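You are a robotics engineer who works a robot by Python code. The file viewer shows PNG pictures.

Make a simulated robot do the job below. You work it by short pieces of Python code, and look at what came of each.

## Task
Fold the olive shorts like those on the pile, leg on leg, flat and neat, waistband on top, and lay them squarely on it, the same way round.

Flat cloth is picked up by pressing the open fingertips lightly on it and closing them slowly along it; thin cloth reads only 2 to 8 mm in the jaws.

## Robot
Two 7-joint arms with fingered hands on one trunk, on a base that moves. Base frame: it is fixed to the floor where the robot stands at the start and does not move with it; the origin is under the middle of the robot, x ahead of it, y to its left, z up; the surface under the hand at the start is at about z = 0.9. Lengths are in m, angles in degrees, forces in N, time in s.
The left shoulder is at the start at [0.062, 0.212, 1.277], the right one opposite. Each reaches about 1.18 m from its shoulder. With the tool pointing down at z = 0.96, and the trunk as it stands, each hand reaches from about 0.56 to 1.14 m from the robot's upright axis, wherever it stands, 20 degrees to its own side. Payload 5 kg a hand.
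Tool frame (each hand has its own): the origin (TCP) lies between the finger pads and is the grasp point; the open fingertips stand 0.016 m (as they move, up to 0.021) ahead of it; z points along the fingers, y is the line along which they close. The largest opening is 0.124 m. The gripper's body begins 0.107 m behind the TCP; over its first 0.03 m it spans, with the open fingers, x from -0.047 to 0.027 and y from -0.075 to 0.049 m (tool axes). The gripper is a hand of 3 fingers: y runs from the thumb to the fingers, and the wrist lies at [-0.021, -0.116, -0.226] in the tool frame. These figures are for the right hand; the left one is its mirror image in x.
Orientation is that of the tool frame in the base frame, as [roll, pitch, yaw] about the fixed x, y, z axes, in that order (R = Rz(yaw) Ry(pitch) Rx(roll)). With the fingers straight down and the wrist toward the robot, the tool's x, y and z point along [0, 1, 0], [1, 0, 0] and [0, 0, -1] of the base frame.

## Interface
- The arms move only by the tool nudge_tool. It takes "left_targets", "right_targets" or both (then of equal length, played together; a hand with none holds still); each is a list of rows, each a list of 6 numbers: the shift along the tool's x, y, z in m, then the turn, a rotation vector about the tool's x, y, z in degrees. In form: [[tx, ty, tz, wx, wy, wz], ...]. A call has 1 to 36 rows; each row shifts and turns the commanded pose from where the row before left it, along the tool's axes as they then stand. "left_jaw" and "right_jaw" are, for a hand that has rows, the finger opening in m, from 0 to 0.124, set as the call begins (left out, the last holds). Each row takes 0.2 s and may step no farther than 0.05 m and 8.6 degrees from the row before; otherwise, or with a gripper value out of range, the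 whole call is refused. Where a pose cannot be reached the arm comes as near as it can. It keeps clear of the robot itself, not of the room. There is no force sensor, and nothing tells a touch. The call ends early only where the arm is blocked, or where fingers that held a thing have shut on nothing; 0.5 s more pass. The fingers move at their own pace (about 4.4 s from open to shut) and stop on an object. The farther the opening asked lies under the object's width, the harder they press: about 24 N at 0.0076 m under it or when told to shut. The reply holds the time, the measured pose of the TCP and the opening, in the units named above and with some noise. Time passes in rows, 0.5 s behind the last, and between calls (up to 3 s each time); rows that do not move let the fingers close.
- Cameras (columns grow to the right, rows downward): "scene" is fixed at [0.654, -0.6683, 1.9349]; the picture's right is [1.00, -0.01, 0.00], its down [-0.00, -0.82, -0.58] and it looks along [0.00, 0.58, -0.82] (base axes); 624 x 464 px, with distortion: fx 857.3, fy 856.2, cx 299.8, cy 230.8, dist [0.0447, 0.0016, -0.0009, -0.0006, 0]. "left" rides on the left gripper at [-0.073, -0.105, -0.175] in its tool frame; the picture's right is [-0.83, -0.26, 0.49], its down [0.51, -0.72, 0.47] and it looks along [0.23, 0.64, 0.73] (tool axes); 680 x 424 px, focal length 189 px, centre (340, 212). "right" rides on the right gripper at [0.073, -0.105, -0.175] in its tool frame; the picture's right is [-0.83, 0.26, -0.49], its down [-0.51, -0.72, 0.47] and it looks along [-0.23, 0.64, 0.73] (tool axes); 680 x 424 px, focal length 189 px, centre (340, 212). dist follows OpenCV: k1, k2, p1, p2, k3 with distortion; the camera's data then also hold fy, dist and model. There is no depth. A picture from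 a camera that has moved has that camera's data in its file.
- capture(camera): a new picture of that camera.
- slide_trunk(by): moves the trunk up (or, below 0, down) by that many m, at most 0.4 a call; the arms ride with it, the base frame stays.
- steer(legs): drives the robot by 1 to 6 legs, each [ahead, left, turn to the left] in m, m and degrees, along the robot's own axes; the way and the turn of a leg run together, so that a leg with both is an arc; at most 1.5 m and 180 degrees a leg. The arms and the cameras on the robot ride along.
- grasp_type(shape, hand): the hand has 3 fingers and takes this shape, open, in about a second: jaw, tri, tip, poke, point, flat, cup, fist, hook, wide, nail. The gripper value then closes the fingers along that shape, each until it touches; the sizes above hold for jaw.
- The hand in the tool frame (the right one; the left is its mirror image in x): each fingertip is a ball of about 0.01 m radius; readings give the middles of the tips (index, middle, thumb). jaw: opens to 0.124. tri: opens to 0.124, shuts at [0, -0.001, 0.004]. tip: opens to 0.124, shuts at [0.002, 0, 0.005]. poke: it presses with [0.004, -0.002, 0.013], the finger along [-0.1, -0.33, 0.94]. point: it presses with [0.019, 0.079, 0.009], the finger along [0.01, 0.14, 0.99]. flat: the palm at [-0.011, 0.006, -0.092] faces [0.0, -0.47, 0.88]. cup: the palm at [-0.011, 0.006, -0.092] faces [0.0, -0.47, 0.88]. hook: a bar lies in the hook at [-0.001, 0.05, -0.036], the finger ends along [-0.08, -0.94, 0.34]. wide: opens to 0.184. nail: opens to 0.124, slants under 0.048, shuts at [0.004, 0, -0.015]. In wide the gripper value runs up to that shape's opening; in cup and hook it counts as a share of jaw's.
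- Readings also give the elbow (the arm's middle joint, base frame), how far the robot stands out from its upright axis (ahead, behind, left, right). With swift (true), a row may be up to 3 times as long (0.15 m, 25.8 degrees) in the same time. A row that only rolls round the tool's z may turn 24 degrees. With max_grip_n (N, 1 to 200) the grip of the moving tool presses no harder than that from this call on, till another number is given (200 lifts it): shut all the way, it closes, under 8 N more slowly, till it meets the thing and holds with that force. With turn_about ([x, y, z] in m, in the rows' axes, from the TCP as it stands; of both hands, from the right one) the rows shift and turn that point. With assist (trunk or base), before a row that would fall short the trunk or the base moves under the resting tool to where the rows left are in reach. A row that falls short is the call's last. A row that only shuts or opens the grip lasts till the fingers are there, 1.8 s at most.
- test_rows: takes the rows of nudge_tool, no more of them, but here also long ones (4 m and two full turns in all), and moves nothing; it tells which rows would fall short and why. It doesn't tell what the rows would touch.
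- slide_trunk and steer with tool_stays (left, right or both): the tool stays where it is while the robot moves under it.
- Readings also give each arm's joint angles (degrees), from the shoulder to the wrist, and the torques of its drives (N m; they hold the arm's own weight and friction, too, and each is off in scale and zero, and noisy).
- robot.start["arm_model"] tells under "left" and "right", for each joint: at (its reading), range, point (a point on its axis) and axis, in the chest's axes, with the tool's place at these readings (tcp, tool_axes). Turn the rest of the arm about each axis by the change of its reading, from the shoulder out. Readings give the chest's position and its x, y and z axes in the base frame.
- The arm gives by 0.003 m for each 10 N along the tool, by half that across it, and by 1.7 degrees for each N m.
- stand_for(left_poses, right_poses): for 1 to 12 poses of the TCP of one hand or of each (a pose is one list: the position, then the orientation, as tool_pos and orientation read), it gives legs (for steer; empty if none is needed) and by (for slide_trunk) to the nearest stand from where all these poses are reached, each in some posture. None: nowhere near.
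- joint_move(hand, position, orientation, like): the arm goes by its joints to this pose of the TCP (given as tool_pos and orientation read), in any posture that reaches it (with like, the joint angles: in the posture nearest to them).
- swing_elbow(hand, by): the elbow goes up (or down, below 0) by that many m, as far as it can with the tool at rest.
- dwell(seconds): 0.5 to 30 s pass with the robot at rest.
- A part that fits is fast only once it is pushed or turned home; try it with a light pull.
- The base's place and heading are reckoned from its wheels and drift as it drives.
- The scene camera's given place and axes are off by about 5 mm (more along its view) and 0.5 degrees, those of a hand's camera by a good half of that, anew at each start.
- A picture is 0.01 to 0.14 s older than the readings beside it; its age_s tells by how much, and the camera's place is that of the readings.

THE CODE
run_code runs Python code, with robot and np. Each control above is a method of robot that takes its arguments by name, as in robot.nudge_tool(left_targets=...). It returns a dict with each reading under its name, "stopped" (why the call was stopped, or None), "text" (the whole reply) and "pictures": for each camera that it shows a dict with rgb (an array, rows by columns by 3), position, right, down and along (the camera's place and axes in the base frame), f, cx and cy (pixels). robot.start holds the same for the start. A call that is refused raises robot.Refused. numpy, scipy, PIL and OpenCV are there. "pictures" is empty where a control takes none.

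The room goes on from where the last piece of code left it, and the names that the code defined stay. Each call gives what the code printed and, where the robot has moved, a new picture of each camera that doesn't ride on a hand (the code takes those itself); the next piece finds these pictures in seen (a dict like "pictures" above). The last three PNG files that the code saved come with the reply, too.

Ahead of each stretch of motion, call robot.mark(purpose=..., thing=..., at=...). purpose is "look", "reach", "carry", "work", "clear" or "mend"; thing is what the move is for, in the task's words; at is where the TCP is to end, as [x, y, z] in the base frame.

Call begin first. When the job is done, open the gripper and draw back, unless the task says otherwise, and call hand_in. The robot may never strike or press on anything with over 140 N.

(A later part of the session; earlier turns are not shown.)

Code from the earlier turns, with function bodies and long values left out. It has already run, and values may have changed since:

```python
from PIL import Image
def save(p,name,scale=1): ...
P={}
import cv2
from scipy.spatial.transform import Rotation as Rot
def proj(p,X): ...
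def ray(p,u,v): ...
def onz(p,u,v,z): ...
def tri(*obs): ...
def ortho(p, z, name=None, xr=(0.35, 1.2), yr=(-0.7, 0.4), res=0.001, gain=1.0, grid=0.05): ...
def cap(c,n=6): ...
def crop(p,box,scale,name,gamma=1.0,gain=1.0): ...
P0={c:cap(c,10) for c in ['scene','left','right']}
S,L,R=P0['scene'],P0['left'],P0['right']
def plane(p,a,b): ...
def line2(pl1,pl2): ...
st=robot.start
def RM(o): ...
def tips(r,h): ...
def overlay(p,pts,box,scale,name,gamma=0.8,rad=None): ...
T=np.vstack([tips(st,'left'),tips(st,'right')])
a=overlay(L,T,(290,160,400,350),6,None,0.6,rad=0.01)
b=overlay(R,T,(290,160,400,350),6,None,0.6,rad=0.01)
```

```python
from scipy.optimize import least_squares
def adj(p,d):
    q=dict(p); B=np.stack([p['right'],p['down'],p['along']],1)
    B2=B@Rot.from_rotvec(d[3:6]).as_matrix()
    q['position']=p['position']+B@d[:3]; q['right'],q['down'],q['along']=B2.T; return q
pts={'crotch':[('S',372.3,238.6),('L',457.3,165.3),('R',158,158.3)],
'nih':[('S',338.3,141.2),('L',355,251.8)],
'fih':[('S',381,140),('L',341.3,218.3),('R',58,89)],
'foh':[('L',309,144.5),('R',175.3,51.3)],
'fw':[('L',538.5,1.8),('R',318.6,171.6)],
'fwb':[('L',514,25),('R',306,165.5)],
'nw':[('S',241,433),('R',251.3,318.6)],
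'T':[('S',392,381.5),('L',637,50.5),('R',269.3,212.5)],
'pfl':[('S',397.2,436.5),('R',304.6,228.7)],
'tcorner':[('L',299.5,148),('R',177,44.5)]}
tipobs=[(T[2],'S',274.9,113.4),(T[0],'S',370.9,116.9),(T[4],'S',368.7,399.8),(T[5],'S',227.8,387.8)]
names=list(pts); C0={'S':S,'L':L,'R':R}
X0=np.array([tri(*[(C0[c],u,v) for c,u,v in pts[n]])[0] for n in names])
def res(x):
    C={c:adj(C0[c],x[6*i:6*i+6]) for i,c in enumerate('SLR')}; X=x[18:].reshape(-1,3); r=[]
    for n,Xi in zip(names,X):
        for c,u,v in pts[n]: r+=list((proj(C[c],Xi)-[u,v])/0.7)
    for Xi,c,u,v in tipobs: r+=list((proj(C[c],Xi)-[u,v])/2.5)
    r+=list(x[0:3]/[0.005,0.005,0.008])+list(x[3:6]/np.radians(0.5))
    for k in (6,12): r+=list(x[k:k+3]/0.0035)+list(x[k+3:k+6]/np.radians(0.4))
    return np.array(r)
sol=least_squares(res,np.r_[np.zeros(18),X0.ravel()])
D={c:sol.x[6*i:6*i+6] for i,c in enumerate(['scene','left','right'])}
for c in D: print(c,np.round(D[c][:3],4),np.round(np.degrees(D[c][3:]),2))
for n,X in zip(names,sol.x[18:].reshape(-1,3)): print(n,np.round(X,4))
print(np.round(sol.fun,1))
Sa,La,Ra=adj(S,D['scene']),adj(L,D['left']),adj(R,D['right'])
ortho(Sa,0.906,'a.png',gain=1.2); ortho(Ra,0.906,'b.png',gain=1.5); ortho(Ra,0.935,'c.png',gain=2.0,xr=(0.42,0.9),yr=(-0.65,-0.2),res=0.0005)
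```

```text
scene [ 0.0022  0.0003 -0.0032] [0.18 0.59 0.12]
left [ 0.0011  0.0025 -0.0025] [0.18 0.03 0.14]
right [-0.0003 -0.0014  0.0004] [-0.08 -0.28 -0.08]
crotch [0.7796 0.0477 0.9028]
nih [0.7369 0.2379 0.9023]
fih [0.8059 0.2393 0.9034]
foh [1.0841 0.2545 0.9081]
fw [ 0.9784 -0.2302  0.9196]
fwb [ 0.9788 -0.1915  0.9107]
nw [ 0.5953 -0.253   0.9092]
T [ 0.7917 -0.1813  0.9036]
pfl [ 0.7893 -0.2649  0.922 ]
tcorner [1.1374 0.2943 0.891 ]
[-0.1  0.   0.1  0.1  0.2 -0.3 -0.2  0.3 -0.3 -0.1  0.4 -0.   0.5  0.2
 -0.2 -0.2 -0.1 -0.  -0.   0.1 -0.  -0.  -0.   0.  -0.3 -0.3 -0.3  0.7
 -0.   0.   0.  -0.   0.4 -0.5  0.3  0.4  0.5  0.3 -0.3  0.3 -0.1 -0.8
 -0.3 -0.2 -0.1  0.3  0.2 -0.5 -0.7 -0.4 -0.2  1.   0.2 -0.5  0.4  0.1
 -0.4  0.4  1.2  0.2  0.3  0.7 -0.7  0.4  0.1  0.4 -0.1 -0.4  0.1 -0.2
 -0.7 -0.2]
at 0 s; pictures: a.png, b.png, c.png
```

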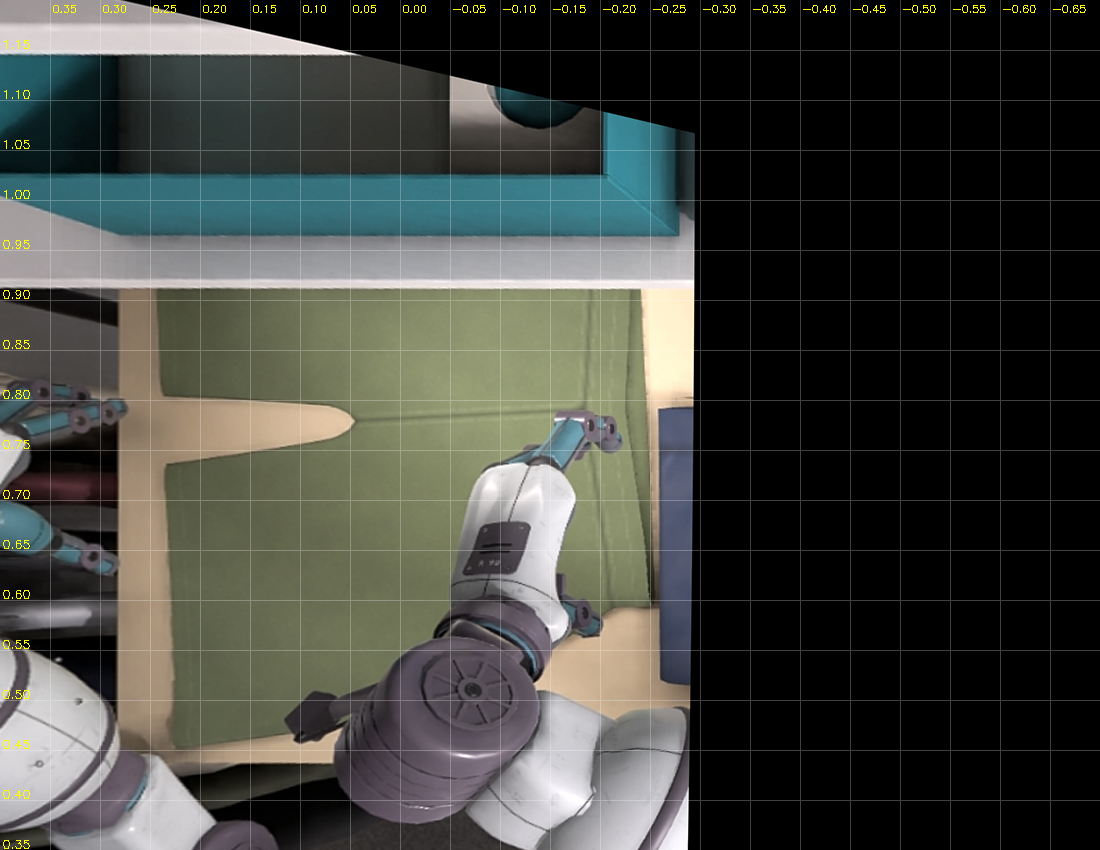

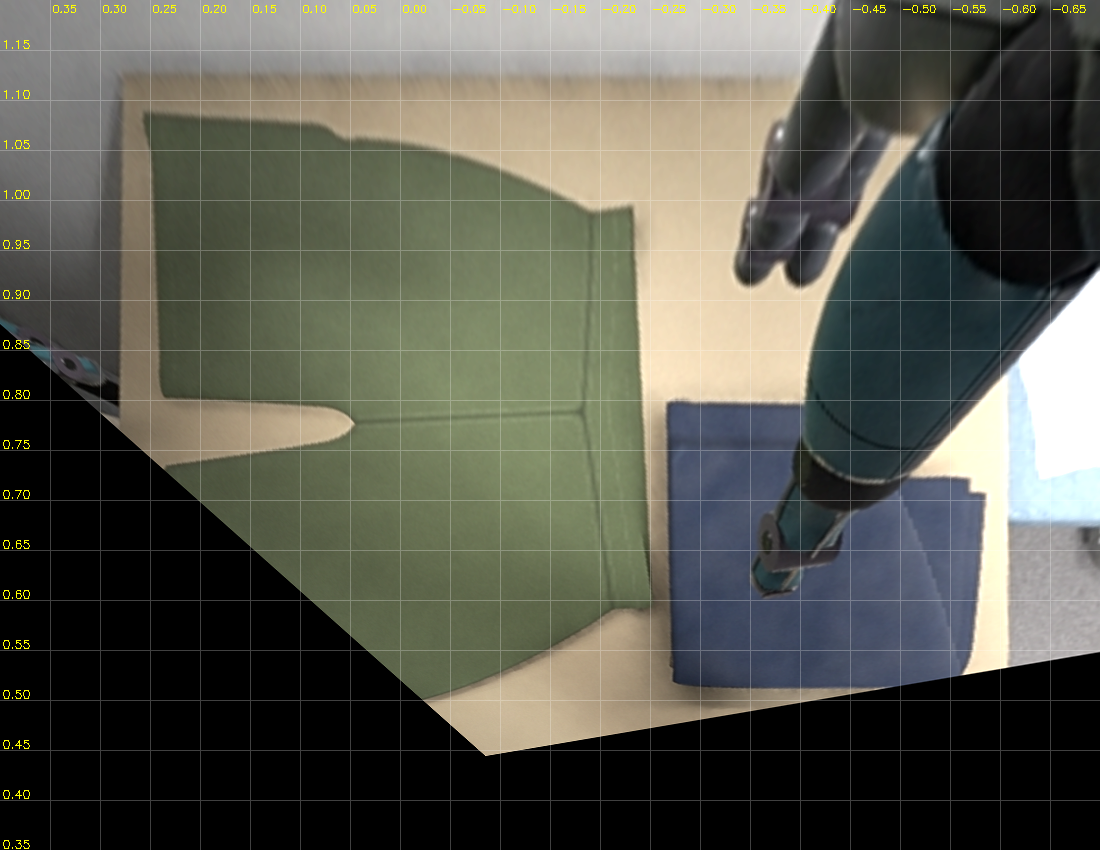

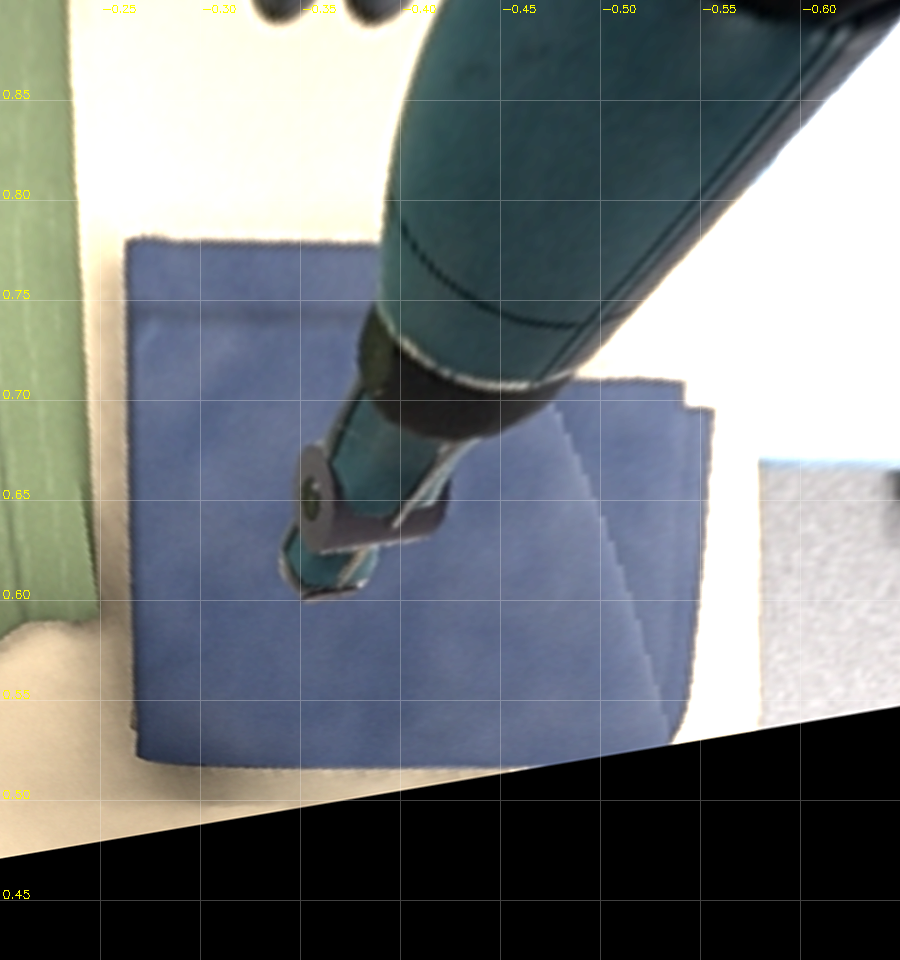

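```python
for nm,(u,v) in {'red top end':(130,371),'red upperedge1':(185,326),'red ue2':(300,301),'red le1':(200,379),'red le2':(340,339),'grey1':(340,350),'grey2':(250,368),'grey3':(100,415),'white1':(355,385),'white2':(260,420),'beige':(270,265),'rail a':(0,160),'rail b':(110,197)}.items():
    d=ray(La,u,v); t=(0.72-La['position'][0])/d[0]
    print(nm,np.round(d,2),'az',round(np.degrees(np.arctan2(d[1],d[0]))),'at x=.72',np.round(La['position']+t*d,3))
for u,v in [(321,0),(321,118),(245,10),(245,110),(10,232),(50,232),(120,200),(370,10)]:
    print((u,v),[np.round(onz(Sa,u,v,z),2) for z in (0.5,0.8,1.0)])
crop(S,(0,0,450,260),3,'a.png',0.45,1.0)
crop(L,(0,230,400,424),3,'b.png',0.45,1.0)
AM=st['arm_model']
def fk(h,q):
    m=AM[h]; Rr=np.eye(3); t=np.zeros(3); P=[];A=[]
    for i in range(7):
        p=Rr@np.array(m['point'][i])+t; a=Rr@np.array(m['axis'][i]); a/=np.linalg.norm(a); P.append(p);A.append(a)
        Ri=Rot.from_rotvec(a*np.radians(q[i]-m['at'][i])).as_matrix()
        Rr=Ri@Rr; t=Ri@(t-p)+p
    return Rr@np.array(m['tcp'])+t, Rr@np.array(m['tool_axes']).T, np.array(P),np.array(A)
def fkb(h,q,r):
    C=np.array(r['chest axes']).T; c=np.array(r['chest position']); t,Rt,P,A=fk(h,q)
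    return C@t+c,C@Rt,P@C.T+c,A@C.T
for h in ('left','right'):
    t,Rt,Pj,A=fkb(h,st[h+'_joint angles'],st); print(h,np.round(t,3)); print(np.round(Pj,3))
print(robot.test_rows(left_targets=[[0,0.34,0.06,0,0,0]],right_targets=[[0.08,0.29,0.2,0,0,0]])['text'])
```

```text
red top end [ 0.19  0.92 -0.34] az 78 at x=.72 [0.72  0.735 0.943]
red upperedge1 [ 0.3   0.85 -0.43] az 71 at x=.72 [0.72  0.503 0.981]
red ue2 [ 0.32  0.58 -0.75] az 61 at x=.72 [0.72  0.373 0.872]
red le1 [ 0.13  0.85 -0.51] az 81 at x=.72 [0.72  0.924 0.692]
red le2 [ 0.14  0.48 -0.87] az 74 at x=.72 [0.72  0.581 0.383]
grey1 [ 0.1   0.49 -0.87] az 79 at x=.72 [0.72  0.755 0.093]
grey2 [ 0.13  0.76 -0.64] az 80 at x=.72 [0.72  0.871 0.552]
grey3 [ 0.11  0.94 -0.31] az 84 at x=.72 [0.72  1.238 0.795]
white1 [-0.02  0.47 -0.88] az 93 at x=.72 [ 0.72  -2.28   5.776]
white2 [-0.02  0.74 -0.67] az 92 at x=.72 [ 0.72  -3.907  4.849]
beige [ 0.49  0.62 -0.61] az 52 at x=.72 [0.72  0.31  1.002]
rail a [0.63 0.76 0.14] az 50 at x=.72 [0.72  0.304 1.18 ]
rail b [ 0.65  0.76 -0.06] az 50 at x=.72 [0.72  0.3   1.143]
(321, 0) [array([0.74, 1.06, 0.5 ]), array([0.72, 0.7 , 0.8 ]), array([0.71, 0.46, 1.  ])]
(321, 118) [array([0.73, 0.66, 0.5 ]), array([0.72, 0.38, 0.8 ]), array([0.71, 0.2 , 1.  ])]
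(245, 10) [array([0.55, 1.03, 0.5 ]), array([0.57, 0.67, 0.8 ]), array([0.59, 0.44, 1.  ])]
(245, 110) [array([0.56, 0.69, 0.5 ]), array([0.58, 0.4 , 0.8 ]), array([0.59, 0.21, 1.  ])]
(10, 232) [array([0.09, 0.35, 0.5 ]), array([0.21, 0.14, 0.8 ]), array([ 0.29, -0.01,  1.  ])]
(50, 232) [array([0.17, 0.35, 0.5 ]), array([0.27, 0.14, 0.8 ]), array([ 0.34, -0.01,  1.  ])]
(120, 200) [array([0.3 , 0.43, 0.5 ]), array([0.38, 0.2 , 0.8 ]), array([0.43, 0.05, 1.  ])]
(370, 10) [array([0.86, 1.03, 0.5 ]), array([0.82, 0.67, 0.8 ]), array([0.79, 0.44, 1.  ])]
left [0.71  0.233 0.979]
[[0.062 0.128 1.277]
 [0.062 0.212 1.277]
 [0.126 0.22  1.149]
 [0.307 0.243 0.866]
 [0.418 0.248 0.96 ]
 [0.593 0.253 1.204]
 [0.626 0.254 1.161]]
right [ 0.666 -0.288  1.121]
[[ 0.062 -0.128  1.277]
 [ 0.062 -0.212  1.277]
 [ 0.123 -0.333  1.23 ]
 [ 0.298 -0.604  1.133]
 [ 0.399 -0.523  1.2  ]
 [ 0.55  -0.309  1.347]
 [ 0.583 -0.309  1.303]]
every row is in reach
left fingertips at the last pose, as now bent (base frame): [[1.121, 0.225, 0.917], [1.121, 0.25, 0.916], [0.978, 0.233, 0.918]]
right fingertips at the last pose, as now bent (base frame): [[1.027, -0.202, 0.917], [1.028, -0.227, 0.916], [0.884, -0.21, 0.919]]
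at 0 s; pictures: scene, a.png, b.png
```

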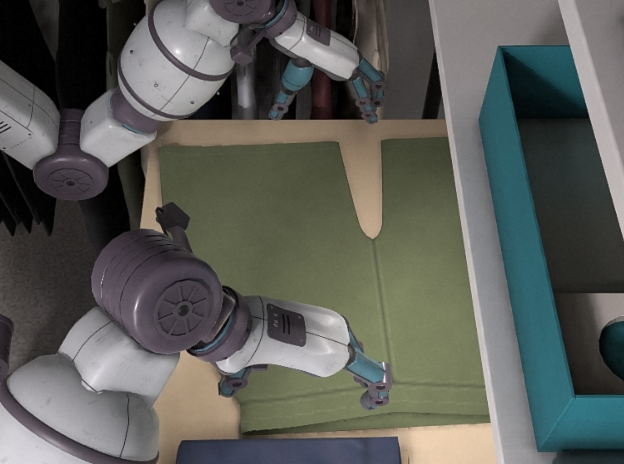

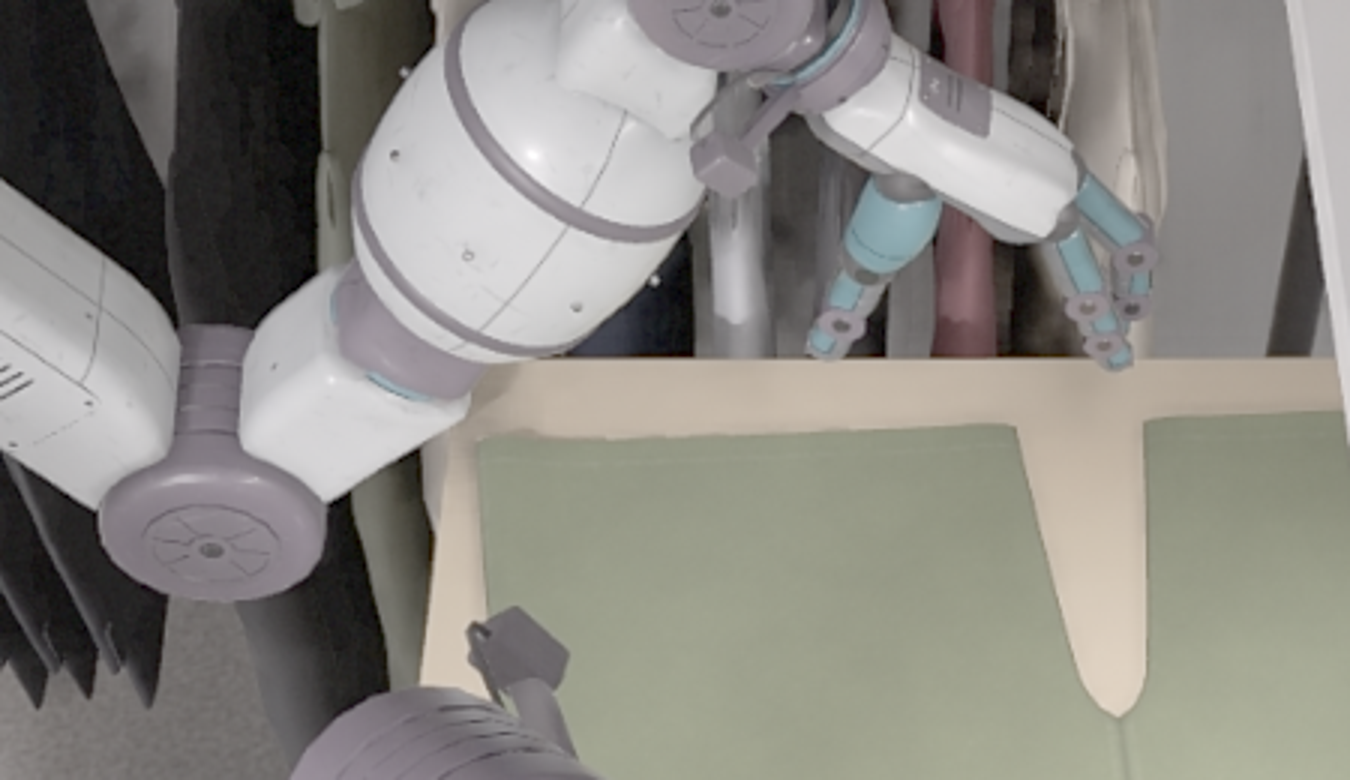

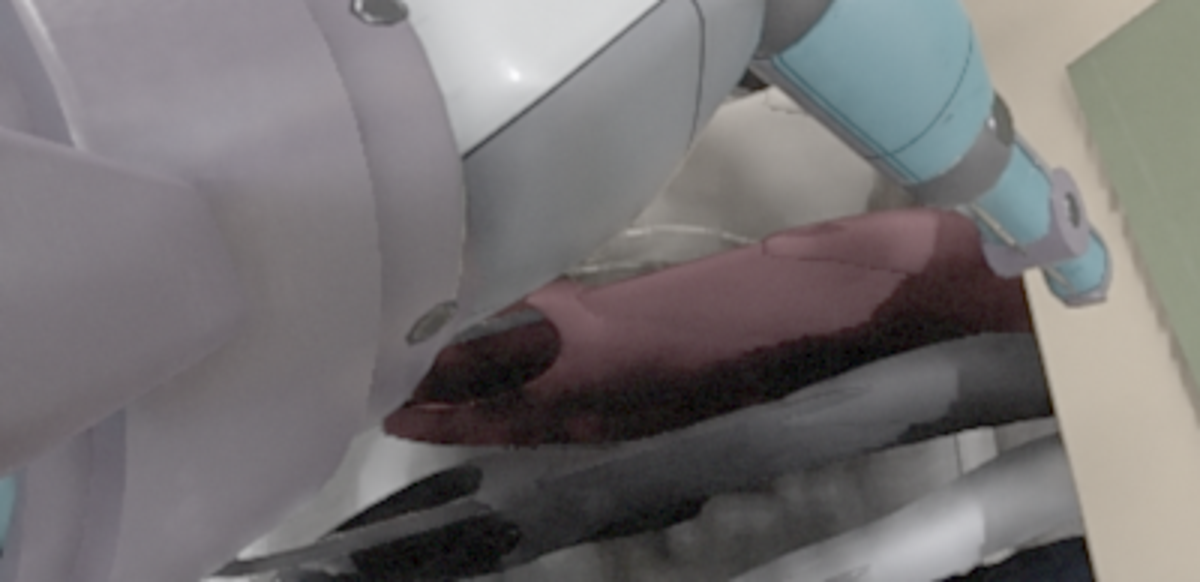

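```python
from scipy.spatial.transform import Slerp
from scipy.interpolate import PchipInterpolator
R0=np.array([[0,1,0],[1,0,0],[0,0,-1.]]).T
def ori(psi=0,tilt=0,roll=0):
    return Rot.from_euler('z',psi,degrees=True).as_matrix()@Rot.from_euler('y',-tilt,degrees=True).as_matrix()@Rot.from_euler('x',roll,degrees=True).as_matrix()@R0
def eul(Rm): return list(Rot.from_matrix(Rm).as_euler('xyz',degrees=True))
CMD={}; last=st
def sync(r,hands=('left','right')):
    for h in hands: CMD[h]=(np.array(r[h+'_tool_pos'],float),RM(r[h+'_orientation']))
sync(st)
def torows(h,poses,start=None):
    p,Rm=start or CMD[h]; rows=[]
    for q,Q in poses:
        rows.append([float(v) for v in np.r_[Rm.T@(np.array(q)-p),np.degrees(Rot.from_matrix(Rm.T@Q).as_rotvec())]]); p,Rm=np.array(q),Q
    return rows
def spline(keys,n,ease=True):
    # keys: rows of [x,y,z,psi,tilt,roll], evenly spaced in the parameter
    K=np.array(keys,float); f=PchipInterpolator(np.linspace(0,1,len(K)),K)
    s=np.arange(1,n+1)/n
    if ease: s=0.5*s+0.5*(0.5-0.5*np.cos(np.pi*s))
    return [(k[:3],ori(*k[3:])) for k in f(s)]
def show(r):
    print('stopped',r['stopped'],'t',r.get('clock'),'base',r['robot x, y, heading'],'chest',r['chest position'])
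    for h in ('left','right'):
        print(h,r[h+'_tool_pos'],r[h+'_orientation'],'w',r[h+'_width'],'err mm',np.round(1000*(np.array(r[h+'_tool_pos'])-CMD[h][0]),1),'\n   q',r[h+'_joint angles'],'\n   tq',r[h+'_joint torques'],'elbow',r[h+'_elbow'],'\n   tips',r[h+'_fingertips'])
LOG=[]
def go(left=None,right=None,quiet=False,**kw):
    global last
    a={}
    if left is not None: a['left_targets']=torows('left',left)
    if right is not None: a['right_targets']=torows('right',right)
    r=robot.nudge_tool(**a,**kw)
    if left is not None: CMD['left']=(np.array(left[-1][0],float),left[-1][1])
    if right is not None: CMD['right']=(np.array(right[-1][0],float),right[-1][1])
    last=r; LOG.append(r)
    if not quiet or r['stopped']: show(r)
    return r
def test(left=None,right=None):
    a={}
    if left is not None: a['left_targets']=torows('left',left)
    if right is not None: a['right_targets']=torows('right',right)
    print(robot.test_rows(**a)['text'])
print(np.round(ori(0,35),2))
for tl in (0,20,35):
    print('tilt',tl)
    test(left=[((1.05,.228,.92),ori(2.6)),((.78,.22,1.1),ori(2.6,tl)),((.52,.2,.935),ori(2.6,tl)),((.44,.2,.96),ori(2.6,tl))],
     right=[((.95,-.21,.92),ori(2.6)),((.79,-.218,1.03),ori(2.6,tl)),((.65,-.224,.935),ori(2.6,tl)),((.57,-.228,.96),ori(2.6,tl))])
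print(robot.stand_for(left_poses=[[1.05,.228,.92]+eul(ori(2.6)),[.45,.2,.95]+eul(ori(2.6,35))]))
```

```text
[[ 0.    0.82  0.57]
 [ 1.    0.    0.  ]
 [ 0.    0.57 -0.82]]
tilt 0
left hand would fall short: row 4 (row 4: joint 4 at its end (1 is at the shoulder); short by 0.079 m and 0.0 degrees; the last pose is in reach with the trunk moved by -0.4 m; with assist the robot looks for a place from which the rows are in reach)
left fingertips at the last pose, as now bent (base frame): [[0.511, 0.194, 0.956], [0.51, 0.219, 0.955], [0.368, 0.197, 0.958]]
right fingertips at the last pose, as now bent (base frame): [[0.64, -0.216, 0.956], [0.643, -0.241, 0.955], [0.498, -0.231, 0.958]]
tilt 20
left hand would fall short: row 3, 4 (row 3: joint 4 at its end (1 is at the shoulder); short by 0.067 m and 0.0 degrees; no clear posture reaches the last pose from here; it does with the base -0.141 m ahead and 0.141 to the left; with assist the robot looks for a place from which the rows are in reach)
right hand would fall short: row 3, 4 (row 3: joint 5 at its end (1 is at the shoulder); short by 0.013 m and 1.0 degrees; another posture of the arm reaches the last pose; with assist the robot looks for a place from which the rows are in reach)
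left fingertips at the last pose, as now bent (base frame): [[0.508, 0.194, 0.981], [0.508, 0.219, 0.98], [0.373, 0.197, 0.934]]
right fingertips at the last pose, as now bent (base frame): [[0.637, -0.216, 0.981], [0.64, -0.241, 0.98], [0.503, -0.231, 0.934]]
tilt 35
left hand would fall short: row 3, 4 (row 3: joint 4 at its end (1 is at the shoulder); short by 0.089 m and 0.0 degrees; no clear posture reaches the last pose from here; it does with the base -0.141 m ahead and 0.141 to the left; with assist the robot looks for a place from which the rows are in reach)
right hand would fall short: row 2, 3, 4 (row 2: joint 5 at its end (1 is at the shoulder); short by 0.037 m and 7.0 degrees; the last pose is in reach with the trunk moved by 0.05 m; with assist the robot looks for a place from which the rows are in reach)
left fingertips at the last pose, as now bent (base frame): [[0.501, 0.194, 0.998], [0.5, 0.219, 0.997], [0.382, 0.197, 0.917]]
right fingertips at the last pose, as now bent (base frame): [[0.63, -0.216, 0.997], [0.632, -0.241, 0.997], [0.512, -0.231, 0.917]]
{'stopped': None, 'text': 'legs: [[0.45, -0.075, 0.0]]\nby: 0.0', 'legs': [[0.45, -0.075, 0.0]], 'by': 0.0, 'pictures': {}}
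at 0 s; pictures: scene
```

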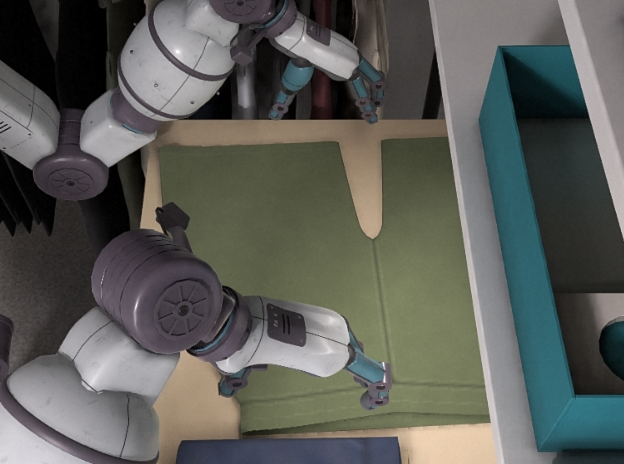

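```python
robot.mark(purpose='reach',thing='far leg of the olive shorts',at=[1.055,0.262,0.92])
r=robot.slide_trunk(by=0.08,tool_stays='both'); last=r; show(r); print(r['chest axes'],r['trunk travel left (down, up)'],r['stands out'])
test(left=[((1.055,.228,.915),ori(2.6))],right=[((.95,-.21,.915),ori(2.6))])
```

```text
stopped None t 1.9 base [0.0005, 0.002, -0.2] chest [-0.0022, -0.0, 1.3689]
left [0.7089, 0.2328, 0.9769] [179.9, -0.2, 90.1] w 0.1237 err mm [-0.6 -0.1 -2. ] 
   q [33.4, 2.9, 2.8, 108.1, 3.3, -93.9, -1.8] 
   tq [44.37, 4.24, 1.87, 17.12, 0.23, 0.86, 0.22] elbow [0.2359, 0.2369, 0.9391] 
   tips [[-0.0084, 0.0706, 0.0037], [0.0162, 0.0716, 0.0045], [-0.0006, -0.0715, 0.0019]]
right [0.6656, -0.2883, 1.1188] [-179.9, 0.1, 89.6] w 0.1237 err mm [ 0.1  0.  -2. ] 
   q [59.9, 57.0, -41.9, 117.2, -131.0, 84.4, -134.4] 
   tq [41.75, 18.93, 11.16, 3.28, -1.09, -1.15, -0.33] elbow [0.2481, -0.6001, 1.2031] 
   tips [[0.0089, 0.0717, 0.0039], [-0.0163, 0.072, 0.0052], [-0.0001, -0.0722, 0.0013]]
[[0.9832, 0.0001, -0.1824], [-0.0001, 1.0, 0.0], [0.1824, 0.0, 0.9832]] [-0.548, 0.015] [0.8, 0.26, 0.32, 0.69]
left hand would fall short: row 1 (row 1: the arm is stretched; short by 0.027 m and 0.0 degrees; the last pose is in reach with the trunk moved by -0.05 m; with assist the robot looks for a place from which the rows are in reach)
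left fingertips at the last pose, as now bent (base frame): [[1.126, 0.222, 0.911], [1.125, 0.247, 0.91], [0.983, 0.225, 0.913]]
right fingertips at the last pose, as now bent (base frame): [[1.02, -0.198, 0.911], [1.023, -0.223, 0.91], [0.878, -0.213, 0.913]]
at 2 s; pictures: scene
```

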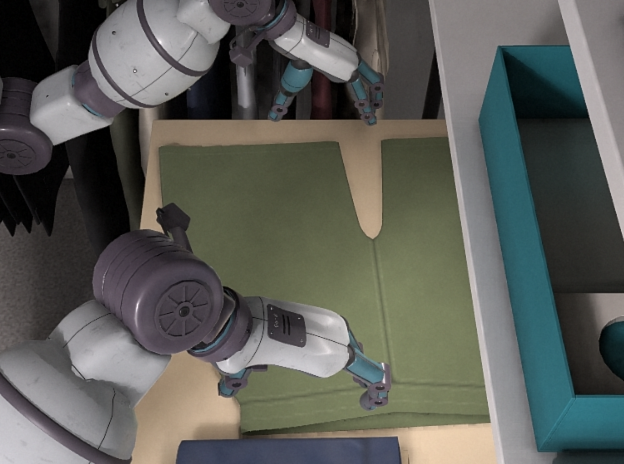

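```python
O=np.array([0.7795,0.0]); av=np.array([-0.0457,0.999]); nv=np.array([0.999,0.0457])
def cl(n,a,z): return np.r_[O+n*nv+a*av,z]
robot.mark(purpose='reach',thing='far hem and waist corners of the olive shorts',at=list(cl(0.282,0.215,0.945)))
r=robot.steer(legs=[[0.06,0,0]]); last=r; sync(r); show(r)
pl,pr=CMD['left'][0],CMD['right'][0]
gl,gr=cl(0.282,0.215,0.945),cl(0.160,-0.218,0.945)
KL=[[*pl,0,0,0],[0.84,0.232,0.962,0.7,0,0],[0.91,0.231,0.953,1.3,0,0],[0.98,0.229,0.948,2,0,0],[*gl,2.6,0,0]]
KR=[[*pr,-0.4,0,0],[0.765,-0.268,1.035,0.3,0,0],[0.82,-0.245,0.975,1.1,0,0],[0.885,-0.224,0.953,2,0,0],[*gr,2.6,0,0]]
pL,pR=spline(KL,13),spline(KR,13)
test(pL,pR)
```

```text
stopped None t 3.6 base [0.0618, -0.0026, -0.1] chest [0.0561, 0.0002, 1.3691]
left [0.7685, 0.2329, 0.9795] [179.7, -0.2, 90.1] w 0.1237 err mm [0. 0. 0.] 
   q [33.5, 2.9, 2.8, 108.1, 3.3, -94.0, -1.8] 
   tq [43.57, 4.02, 2.14, 16.85, 0.34, 0.91, 0.15] elbow [0.2968, 0.2379, 0.9399] 
   tips [[-0.0084, 0.0706, 0.0037], [0.0162, 0.0716, 0.0045], [-0.0006, -0.0715, 0.0019]]
right [0.7245, -0.2879, 1.1215] [179.9, 0.1, 89.6] w 0.1237 err mm [0. 0. 0.] 
   q [59.9, 57.0, -41.9, 117.2, -131.0, 84.5, -134.4] 
   tq [40.01, 18.37, 10.43, 3.09, -1.08, -1.26, -0.36] elbow [0.3081, -0.5999, 1.204] 
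   tips [[0.0089, 0.0717, 0.0039], [-0.0163, 0.072, 0.0052], [-0.0001, -0.0722, 0.0013]]
every row is in reach
left fingertips at the last pose, as now bent (base frame): [[1.123, 0.222, 0.94], [1.122, 0.247, 0.939], [0.98, 0.224, 0.943]]
right fingertips at the last pose, as now bent (base frame): [[1.021, -0.199, 0.94], [1.023, -0.223, 0.939], [0.878, -0.214, 0.942]]
at 4 s; pictures: scene
```

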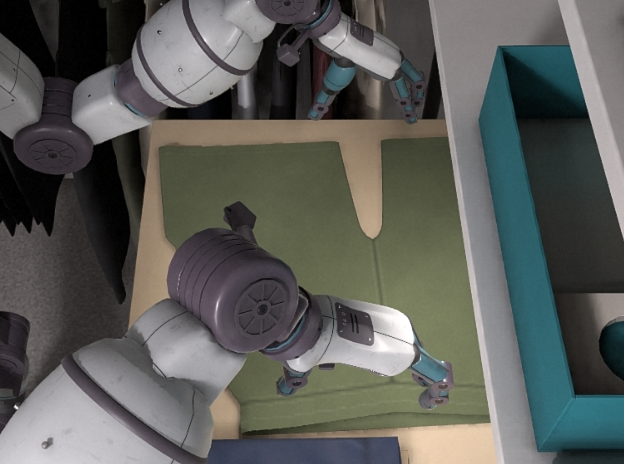

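```python
def capa(c,n=6): return adj(cap(c,n),D[c])
P1={c:capa(c) for c in ['scene','left','right']}
r=go(pL,pR,left_jaw=0.06,right_jaw=0.06)
P2={c:capa(c) for c in ['scene','left','right']}
crop(P2['left'],(0,0,680,424),2,'a.png',0.7,1.1); crop(P2['right'],(0,0,680,424),2,'b.png',0.7,1.1); crop(P1['right'],(0,0,680,424),2,'c.png',0.7,1.1)
```

```text
stopped None t 7.2 base [0.0618, -0.0026, -0.1] chest [0.0576, 0.0003, 1.3692]
left [1.0525, 0.2272, 0.9442] [-179.8, 0.0, 92.7] w 0.0595 err mm [ 1.1 -0.5 -0.8] 
   q [68.1, 9.2, -19.1, 43.3, 15.2, -61.9, 9.8] 
   tq [71.21, 2.18, 7.81, 19.51, 0.21, 0.82, 0.12] elbow [0.496, 0.277, 1.14] 
   tips [[-0.0082, 0.039, 0.0051], [0.0153, 0.0397, 0.0048], [0.0002, -0.0406, 0.0035]]
right [0.9511, -0.2111, 0.9432] [-179.9, 0.0, 92.3] w 0.0605 err mm [ 1.8 -0.6 -1.8] 
   q [65.7, 30.7, -52.5, 72.5, -141.6, 63.8, -149.1] 
   tq [59.62, 9.19, 9.74, 6.48, -0.45, -1.4, -0.49] elbow [0.4389, -0.4312, 1.1409] 
   tips [[0.0083, 0.0402, 0.0044], [-0.0153, 0.0395, 0.0046], [-0.0003, -0.041, 0.0036]]
at 7 s; pictures: scene, a.png, b.png, c.png
```

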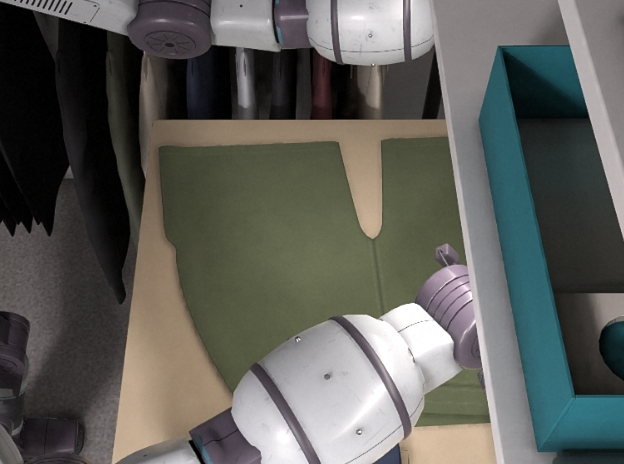

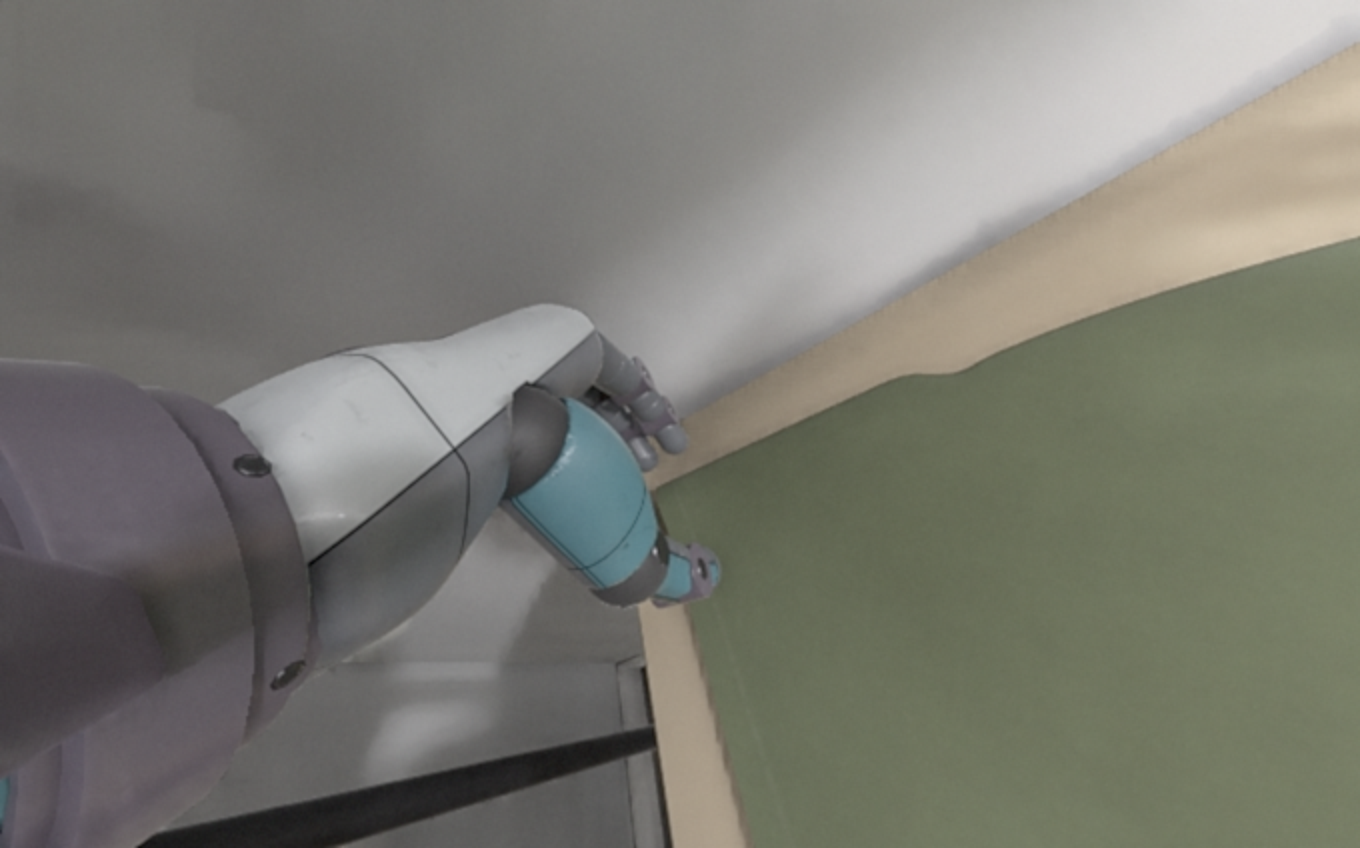

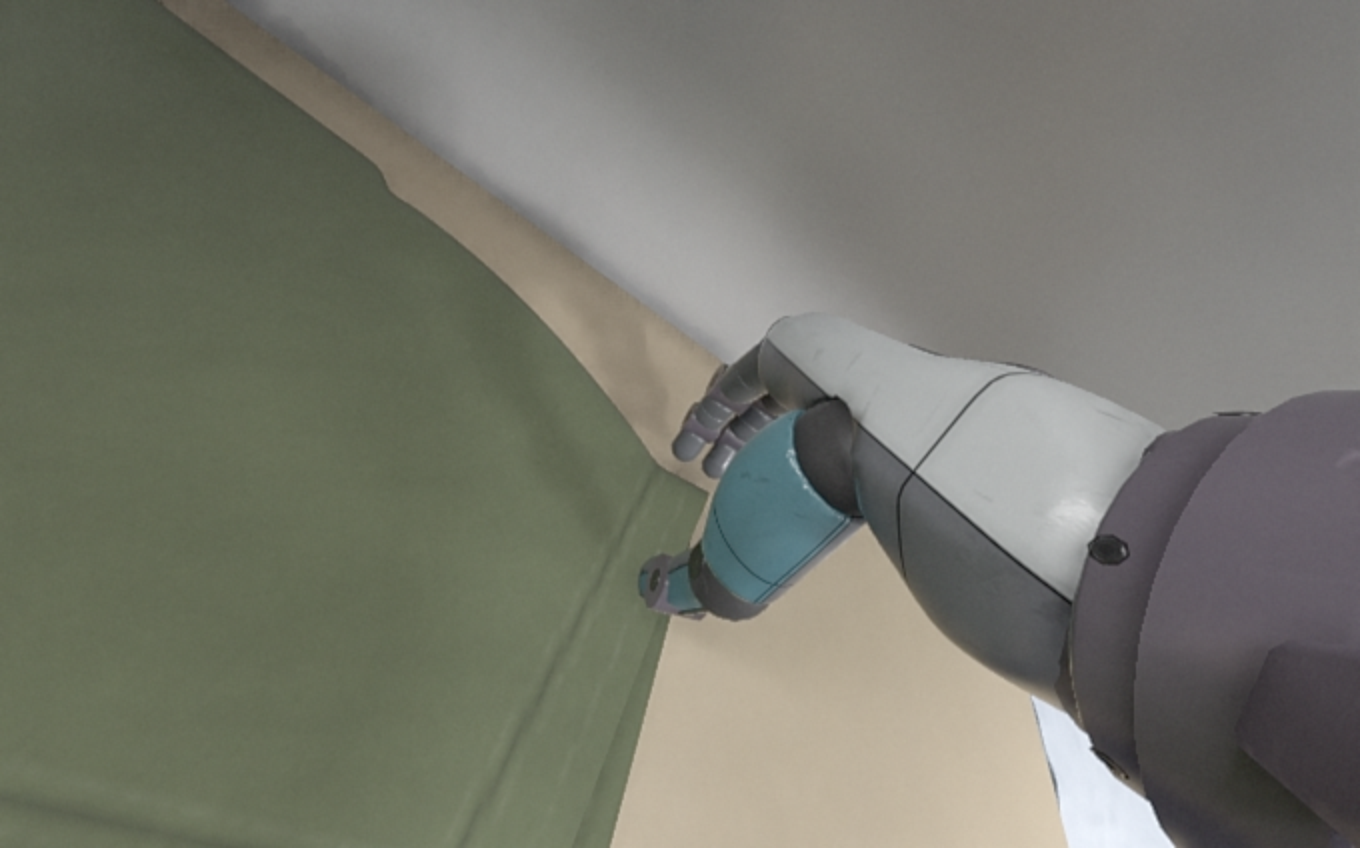

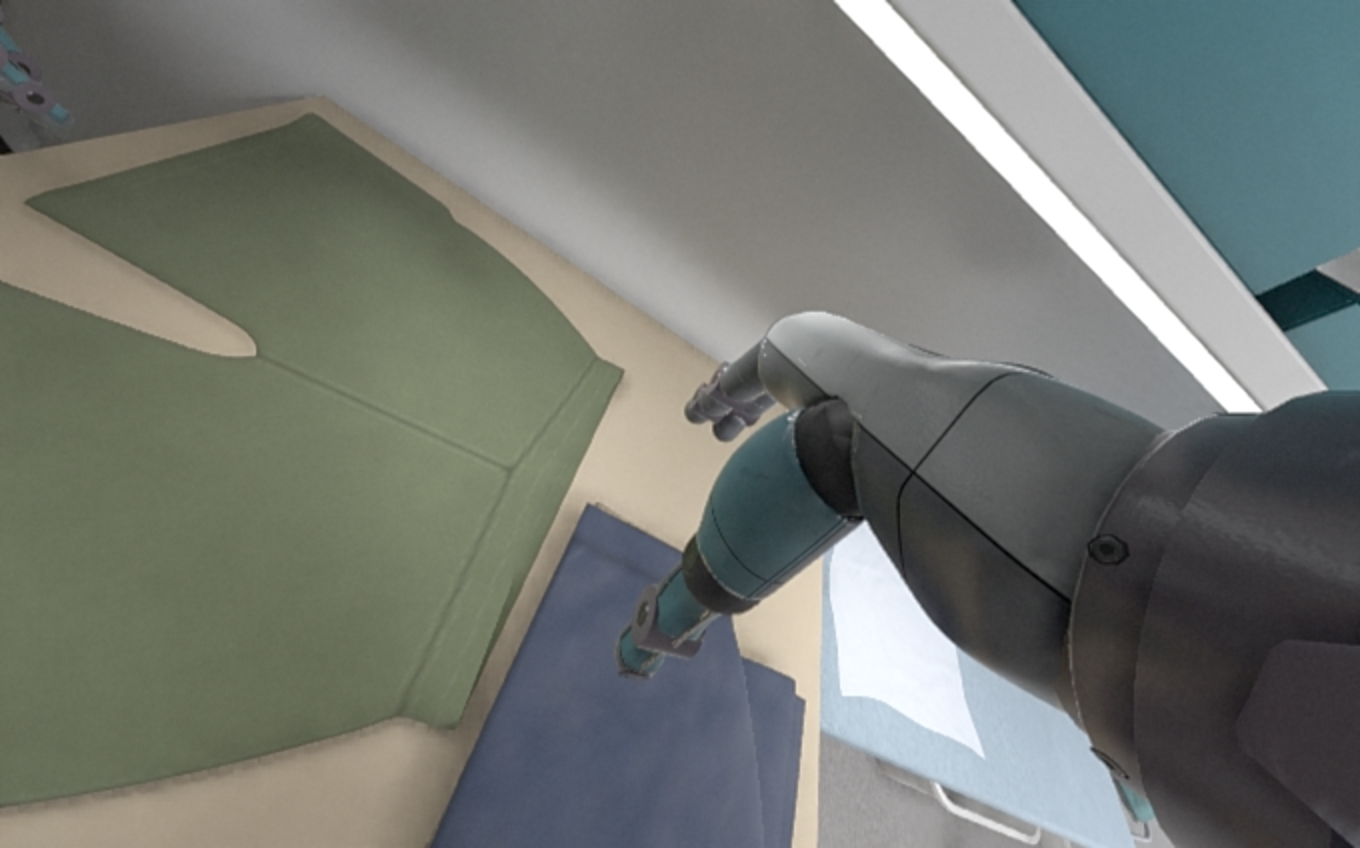

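```python
L2,R2=P2['left'],P2['right']
print('far hem',tri((La,309,144.5),(L2,325.5,244.5)),tri((Ra,175.3,51.3),(L2,325.5,244.5)))
print('notch',tri((La,373,101),(L2,482,186)),tri((R2,194,95),(L2,482,186)))
print('far waist',tri((Ra,318.6,171.6),(R2,353,245)))
print('far wb',tri((Ra,306,165.5),(R2,329,233)))
def mark_pts(im,pts,xr,yr,res,rad=0.01):
    for X in pts: cv2.circle(im,(int((yr[1]-X[1])/res),int((xr[1]-X[0])/res)),int(rad/res),(255,0,0),1)
    return im
xr=(0.93,1.18);yr=(0.05,0.33)
a=mark_pts(ortho(L2,0.905,xr=xr,yr=yr,res=0.0005,gain=1.5),tips(last,'left'),xr,yr,0.0005)
xr=(0.83,1.08);yr=(-0.33,-0.05)
b=mark_pts(ortho(R2,0.905,xr=xr,yr=yr,res=0.0005,gain=1.5),tips(last,'right'),xr,yr,0.0005)
Image.fromarray(np.hstack([a[:499],b[:499]])).save('a.png')
ortho(P2['scene'],0.904,'b.png',xr=(0.38,0.95),yr=(-0.3,0.33),res=0.0007,gain=1.2)
```

```text
far hem (array([1.08805331, 0.25705204, 0.90709369]), [0.002101700745653271, 0.0021017007456531644]) (array([1.09240549, 0.2619935 , 0.90201494]), [0.00011074051060654628, 0.00011074051060681874])
notch (array([1.05884803, 0.06284437, 0.91238943]), [0.001277570212888268, 0.0012775702128883046]) (array([1.06422574, 0.05773216, 0.90435637]), [0.0006926094680324363, 0.0006926094680327049])
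far waist (array([ 0.98445498, -0.23116072,  0.91552911]), [0.0012284536482287886, 0.0012284536482288935])
far wb (array([ 0.98124689, -0.19285861,  0.91292289]), [0.0024389226697198374, 0.0024389226697199657])
at 7 s; pictures: a.png, b.png
```

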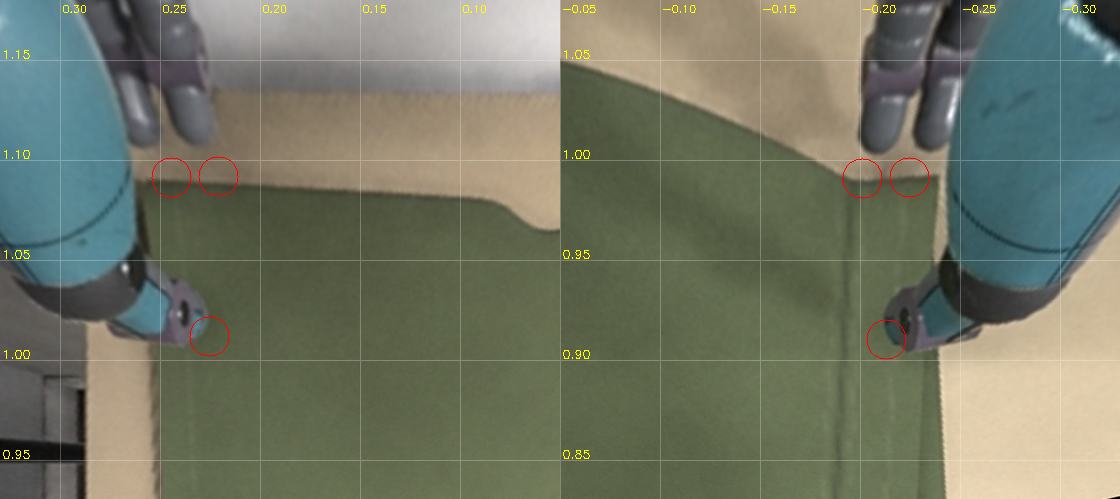

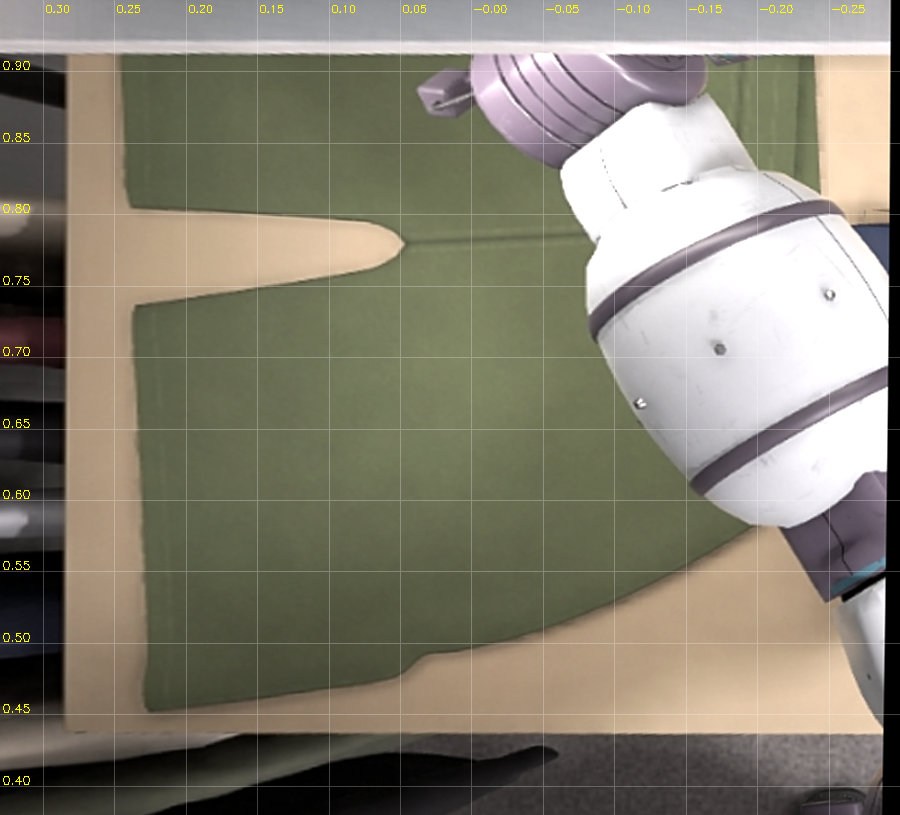

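```python
def Jz(h,r):
    t,Rt,Pj,A=fkb(h,r[h+'_joint angles'],r); return np.array([np.cross(A[i],t-Pj[i]) for i in range(7)])
def dF(h,r,r0):
    J=Jz(h,r); dt=np.array(r[h+'_joint torques'])-np.array(r0[h+'_joint torques'])
    w=1/np.array([1,.6,.4,.4,.1,.1,.08])
    return np.round(-np.linalg.lstsq(J*w[:,None],dt*w,rcond=None)[0],1)
def line(h,d,n,Q=None):
    p,Rm=CMD[h]; return [(p+np.array(d)*(i+1)/n,Rm if Q is None else Slerp([0,1],Rot.from_matrix([Rm,Q]))((i+1)/n).as_matrix()) for i in range(n)]
r0=last
r=go(line('left',[0,0,-0.025],4),line('right',[-0.002,0,-0.024],4))
print(dF('left',r,r0),dF('right',r,r0))
```

```text
stopped None t 8.5 base [0.0618, -0.0026, -0.1] chest [0.0573, 0.0003, 1.3692]
left [1.0526, 0.2271, 0.92] [-179.7, 0.0, 92.7] w 0.0598 err mm [ 1.2 -0.6  0. ] 
   q [67.7, 8.7, -19.1, 40.6, 15.0, -59.1, 9.5] 
   tq [70.46, 3.6, 6.92, 19.03, 0.23, 0.9, 0.13] elbow [0.4949, 0.2728, 1.138] 
   tips [[-0.0082, 0.039, 0.0051], [0.0153, 0.0397, 0.0048], [0.0002, -0.0406, 0.0035]]
right [0.9488, -0.2109, 0.9196] [-179.9, 0.0, 92.4] w 0.0605 err mm [ 1.5 -0.4 -1.4] 
   q [64.5, 30.5, -53.2, 71.5, -142.2, 61.8, -148.7] 
   tq [58.04, 10.56, 8.74, 6.35, -0.55, -1.49, -0.35] elbow [0.435, -0.43, 1.133] 
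   tips [[0.0083, 0.0402, 0.0044], [-0.0153, 0.0395, 0.0046], [-0.0003, -0.041, 0.0036]]
[-1.  -0.2  1.3] [-1.4  0.   1.8]
at 8 s; pictures: scene
```

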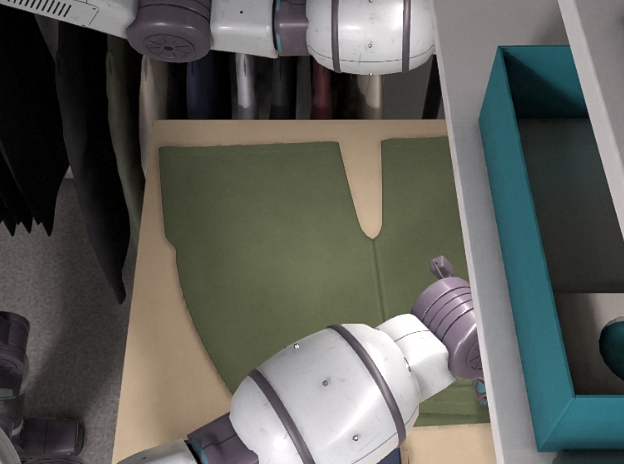

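```python
r1=last
r=go(line('left',[0,0,-0.005],1),line('right',[0,0,-0.005],1))
print(dF('left',r,r1),dF('right',r,r1))
def hands(name='a.png',box=(250,150,450,350),sc=3,g=0.7):
    ims=[]; out={}
    for c in ('left','right'):
        p=capa(c,4); out[c]=p; ims.append(overlay(p,[],box,sc,None,g))
    Image.fromarray(np.hstack(ims)).save(name); return out
H=hands()
```

```text
stopped None t 9.4 base [0.0618, -0.0026, -0.1] chest [0.055, -0.0001, 1.3692]
left [1.0519, 0.2268, 0.9193] [-179.6, 0.1, 92.6] w 0.0595 err mm [ 0.5 -0.9  4.3] 
   q [68.1, 8.5, -19.0, 39.5, 15.3, -58.6, 9.1] 
   tq [59.07, 2.78, 4.15, 12.39, -0.04, 0.02, 0.02] elbow [0.4961, 0.2711, 1.1409] 
   tips [[-0.0082, 0.039, 0.0051], [0.0153, 0.0397, 0.0048], [0.0013, -0.0397, 0.0034]]
right [0.9476, -0.2109, 0.9179] [-179.8, 0.0, 92.3] w 0.0605 err mm [ 0.3 -0.4  1.9] 
   q [64.5, 30.3, -53.3, 70.9, -142.1, 61.5, -148.9] 
   tq [51.02, 8.7, 6.5, 5.24, 0.18, -0.47, -0.55] elbow [0.436, -0.4279, 1.133] 
   tips [[0.0083, 0.0402, 0.0044], [-0.0153, 0.0395, 0.0046], [-0.0003, -0.041, 0.0036]]
[-3.5  0.1 14.2] [ 3.4 -0.9  4.8]
at 9 s; pictures: scene, a.png
```

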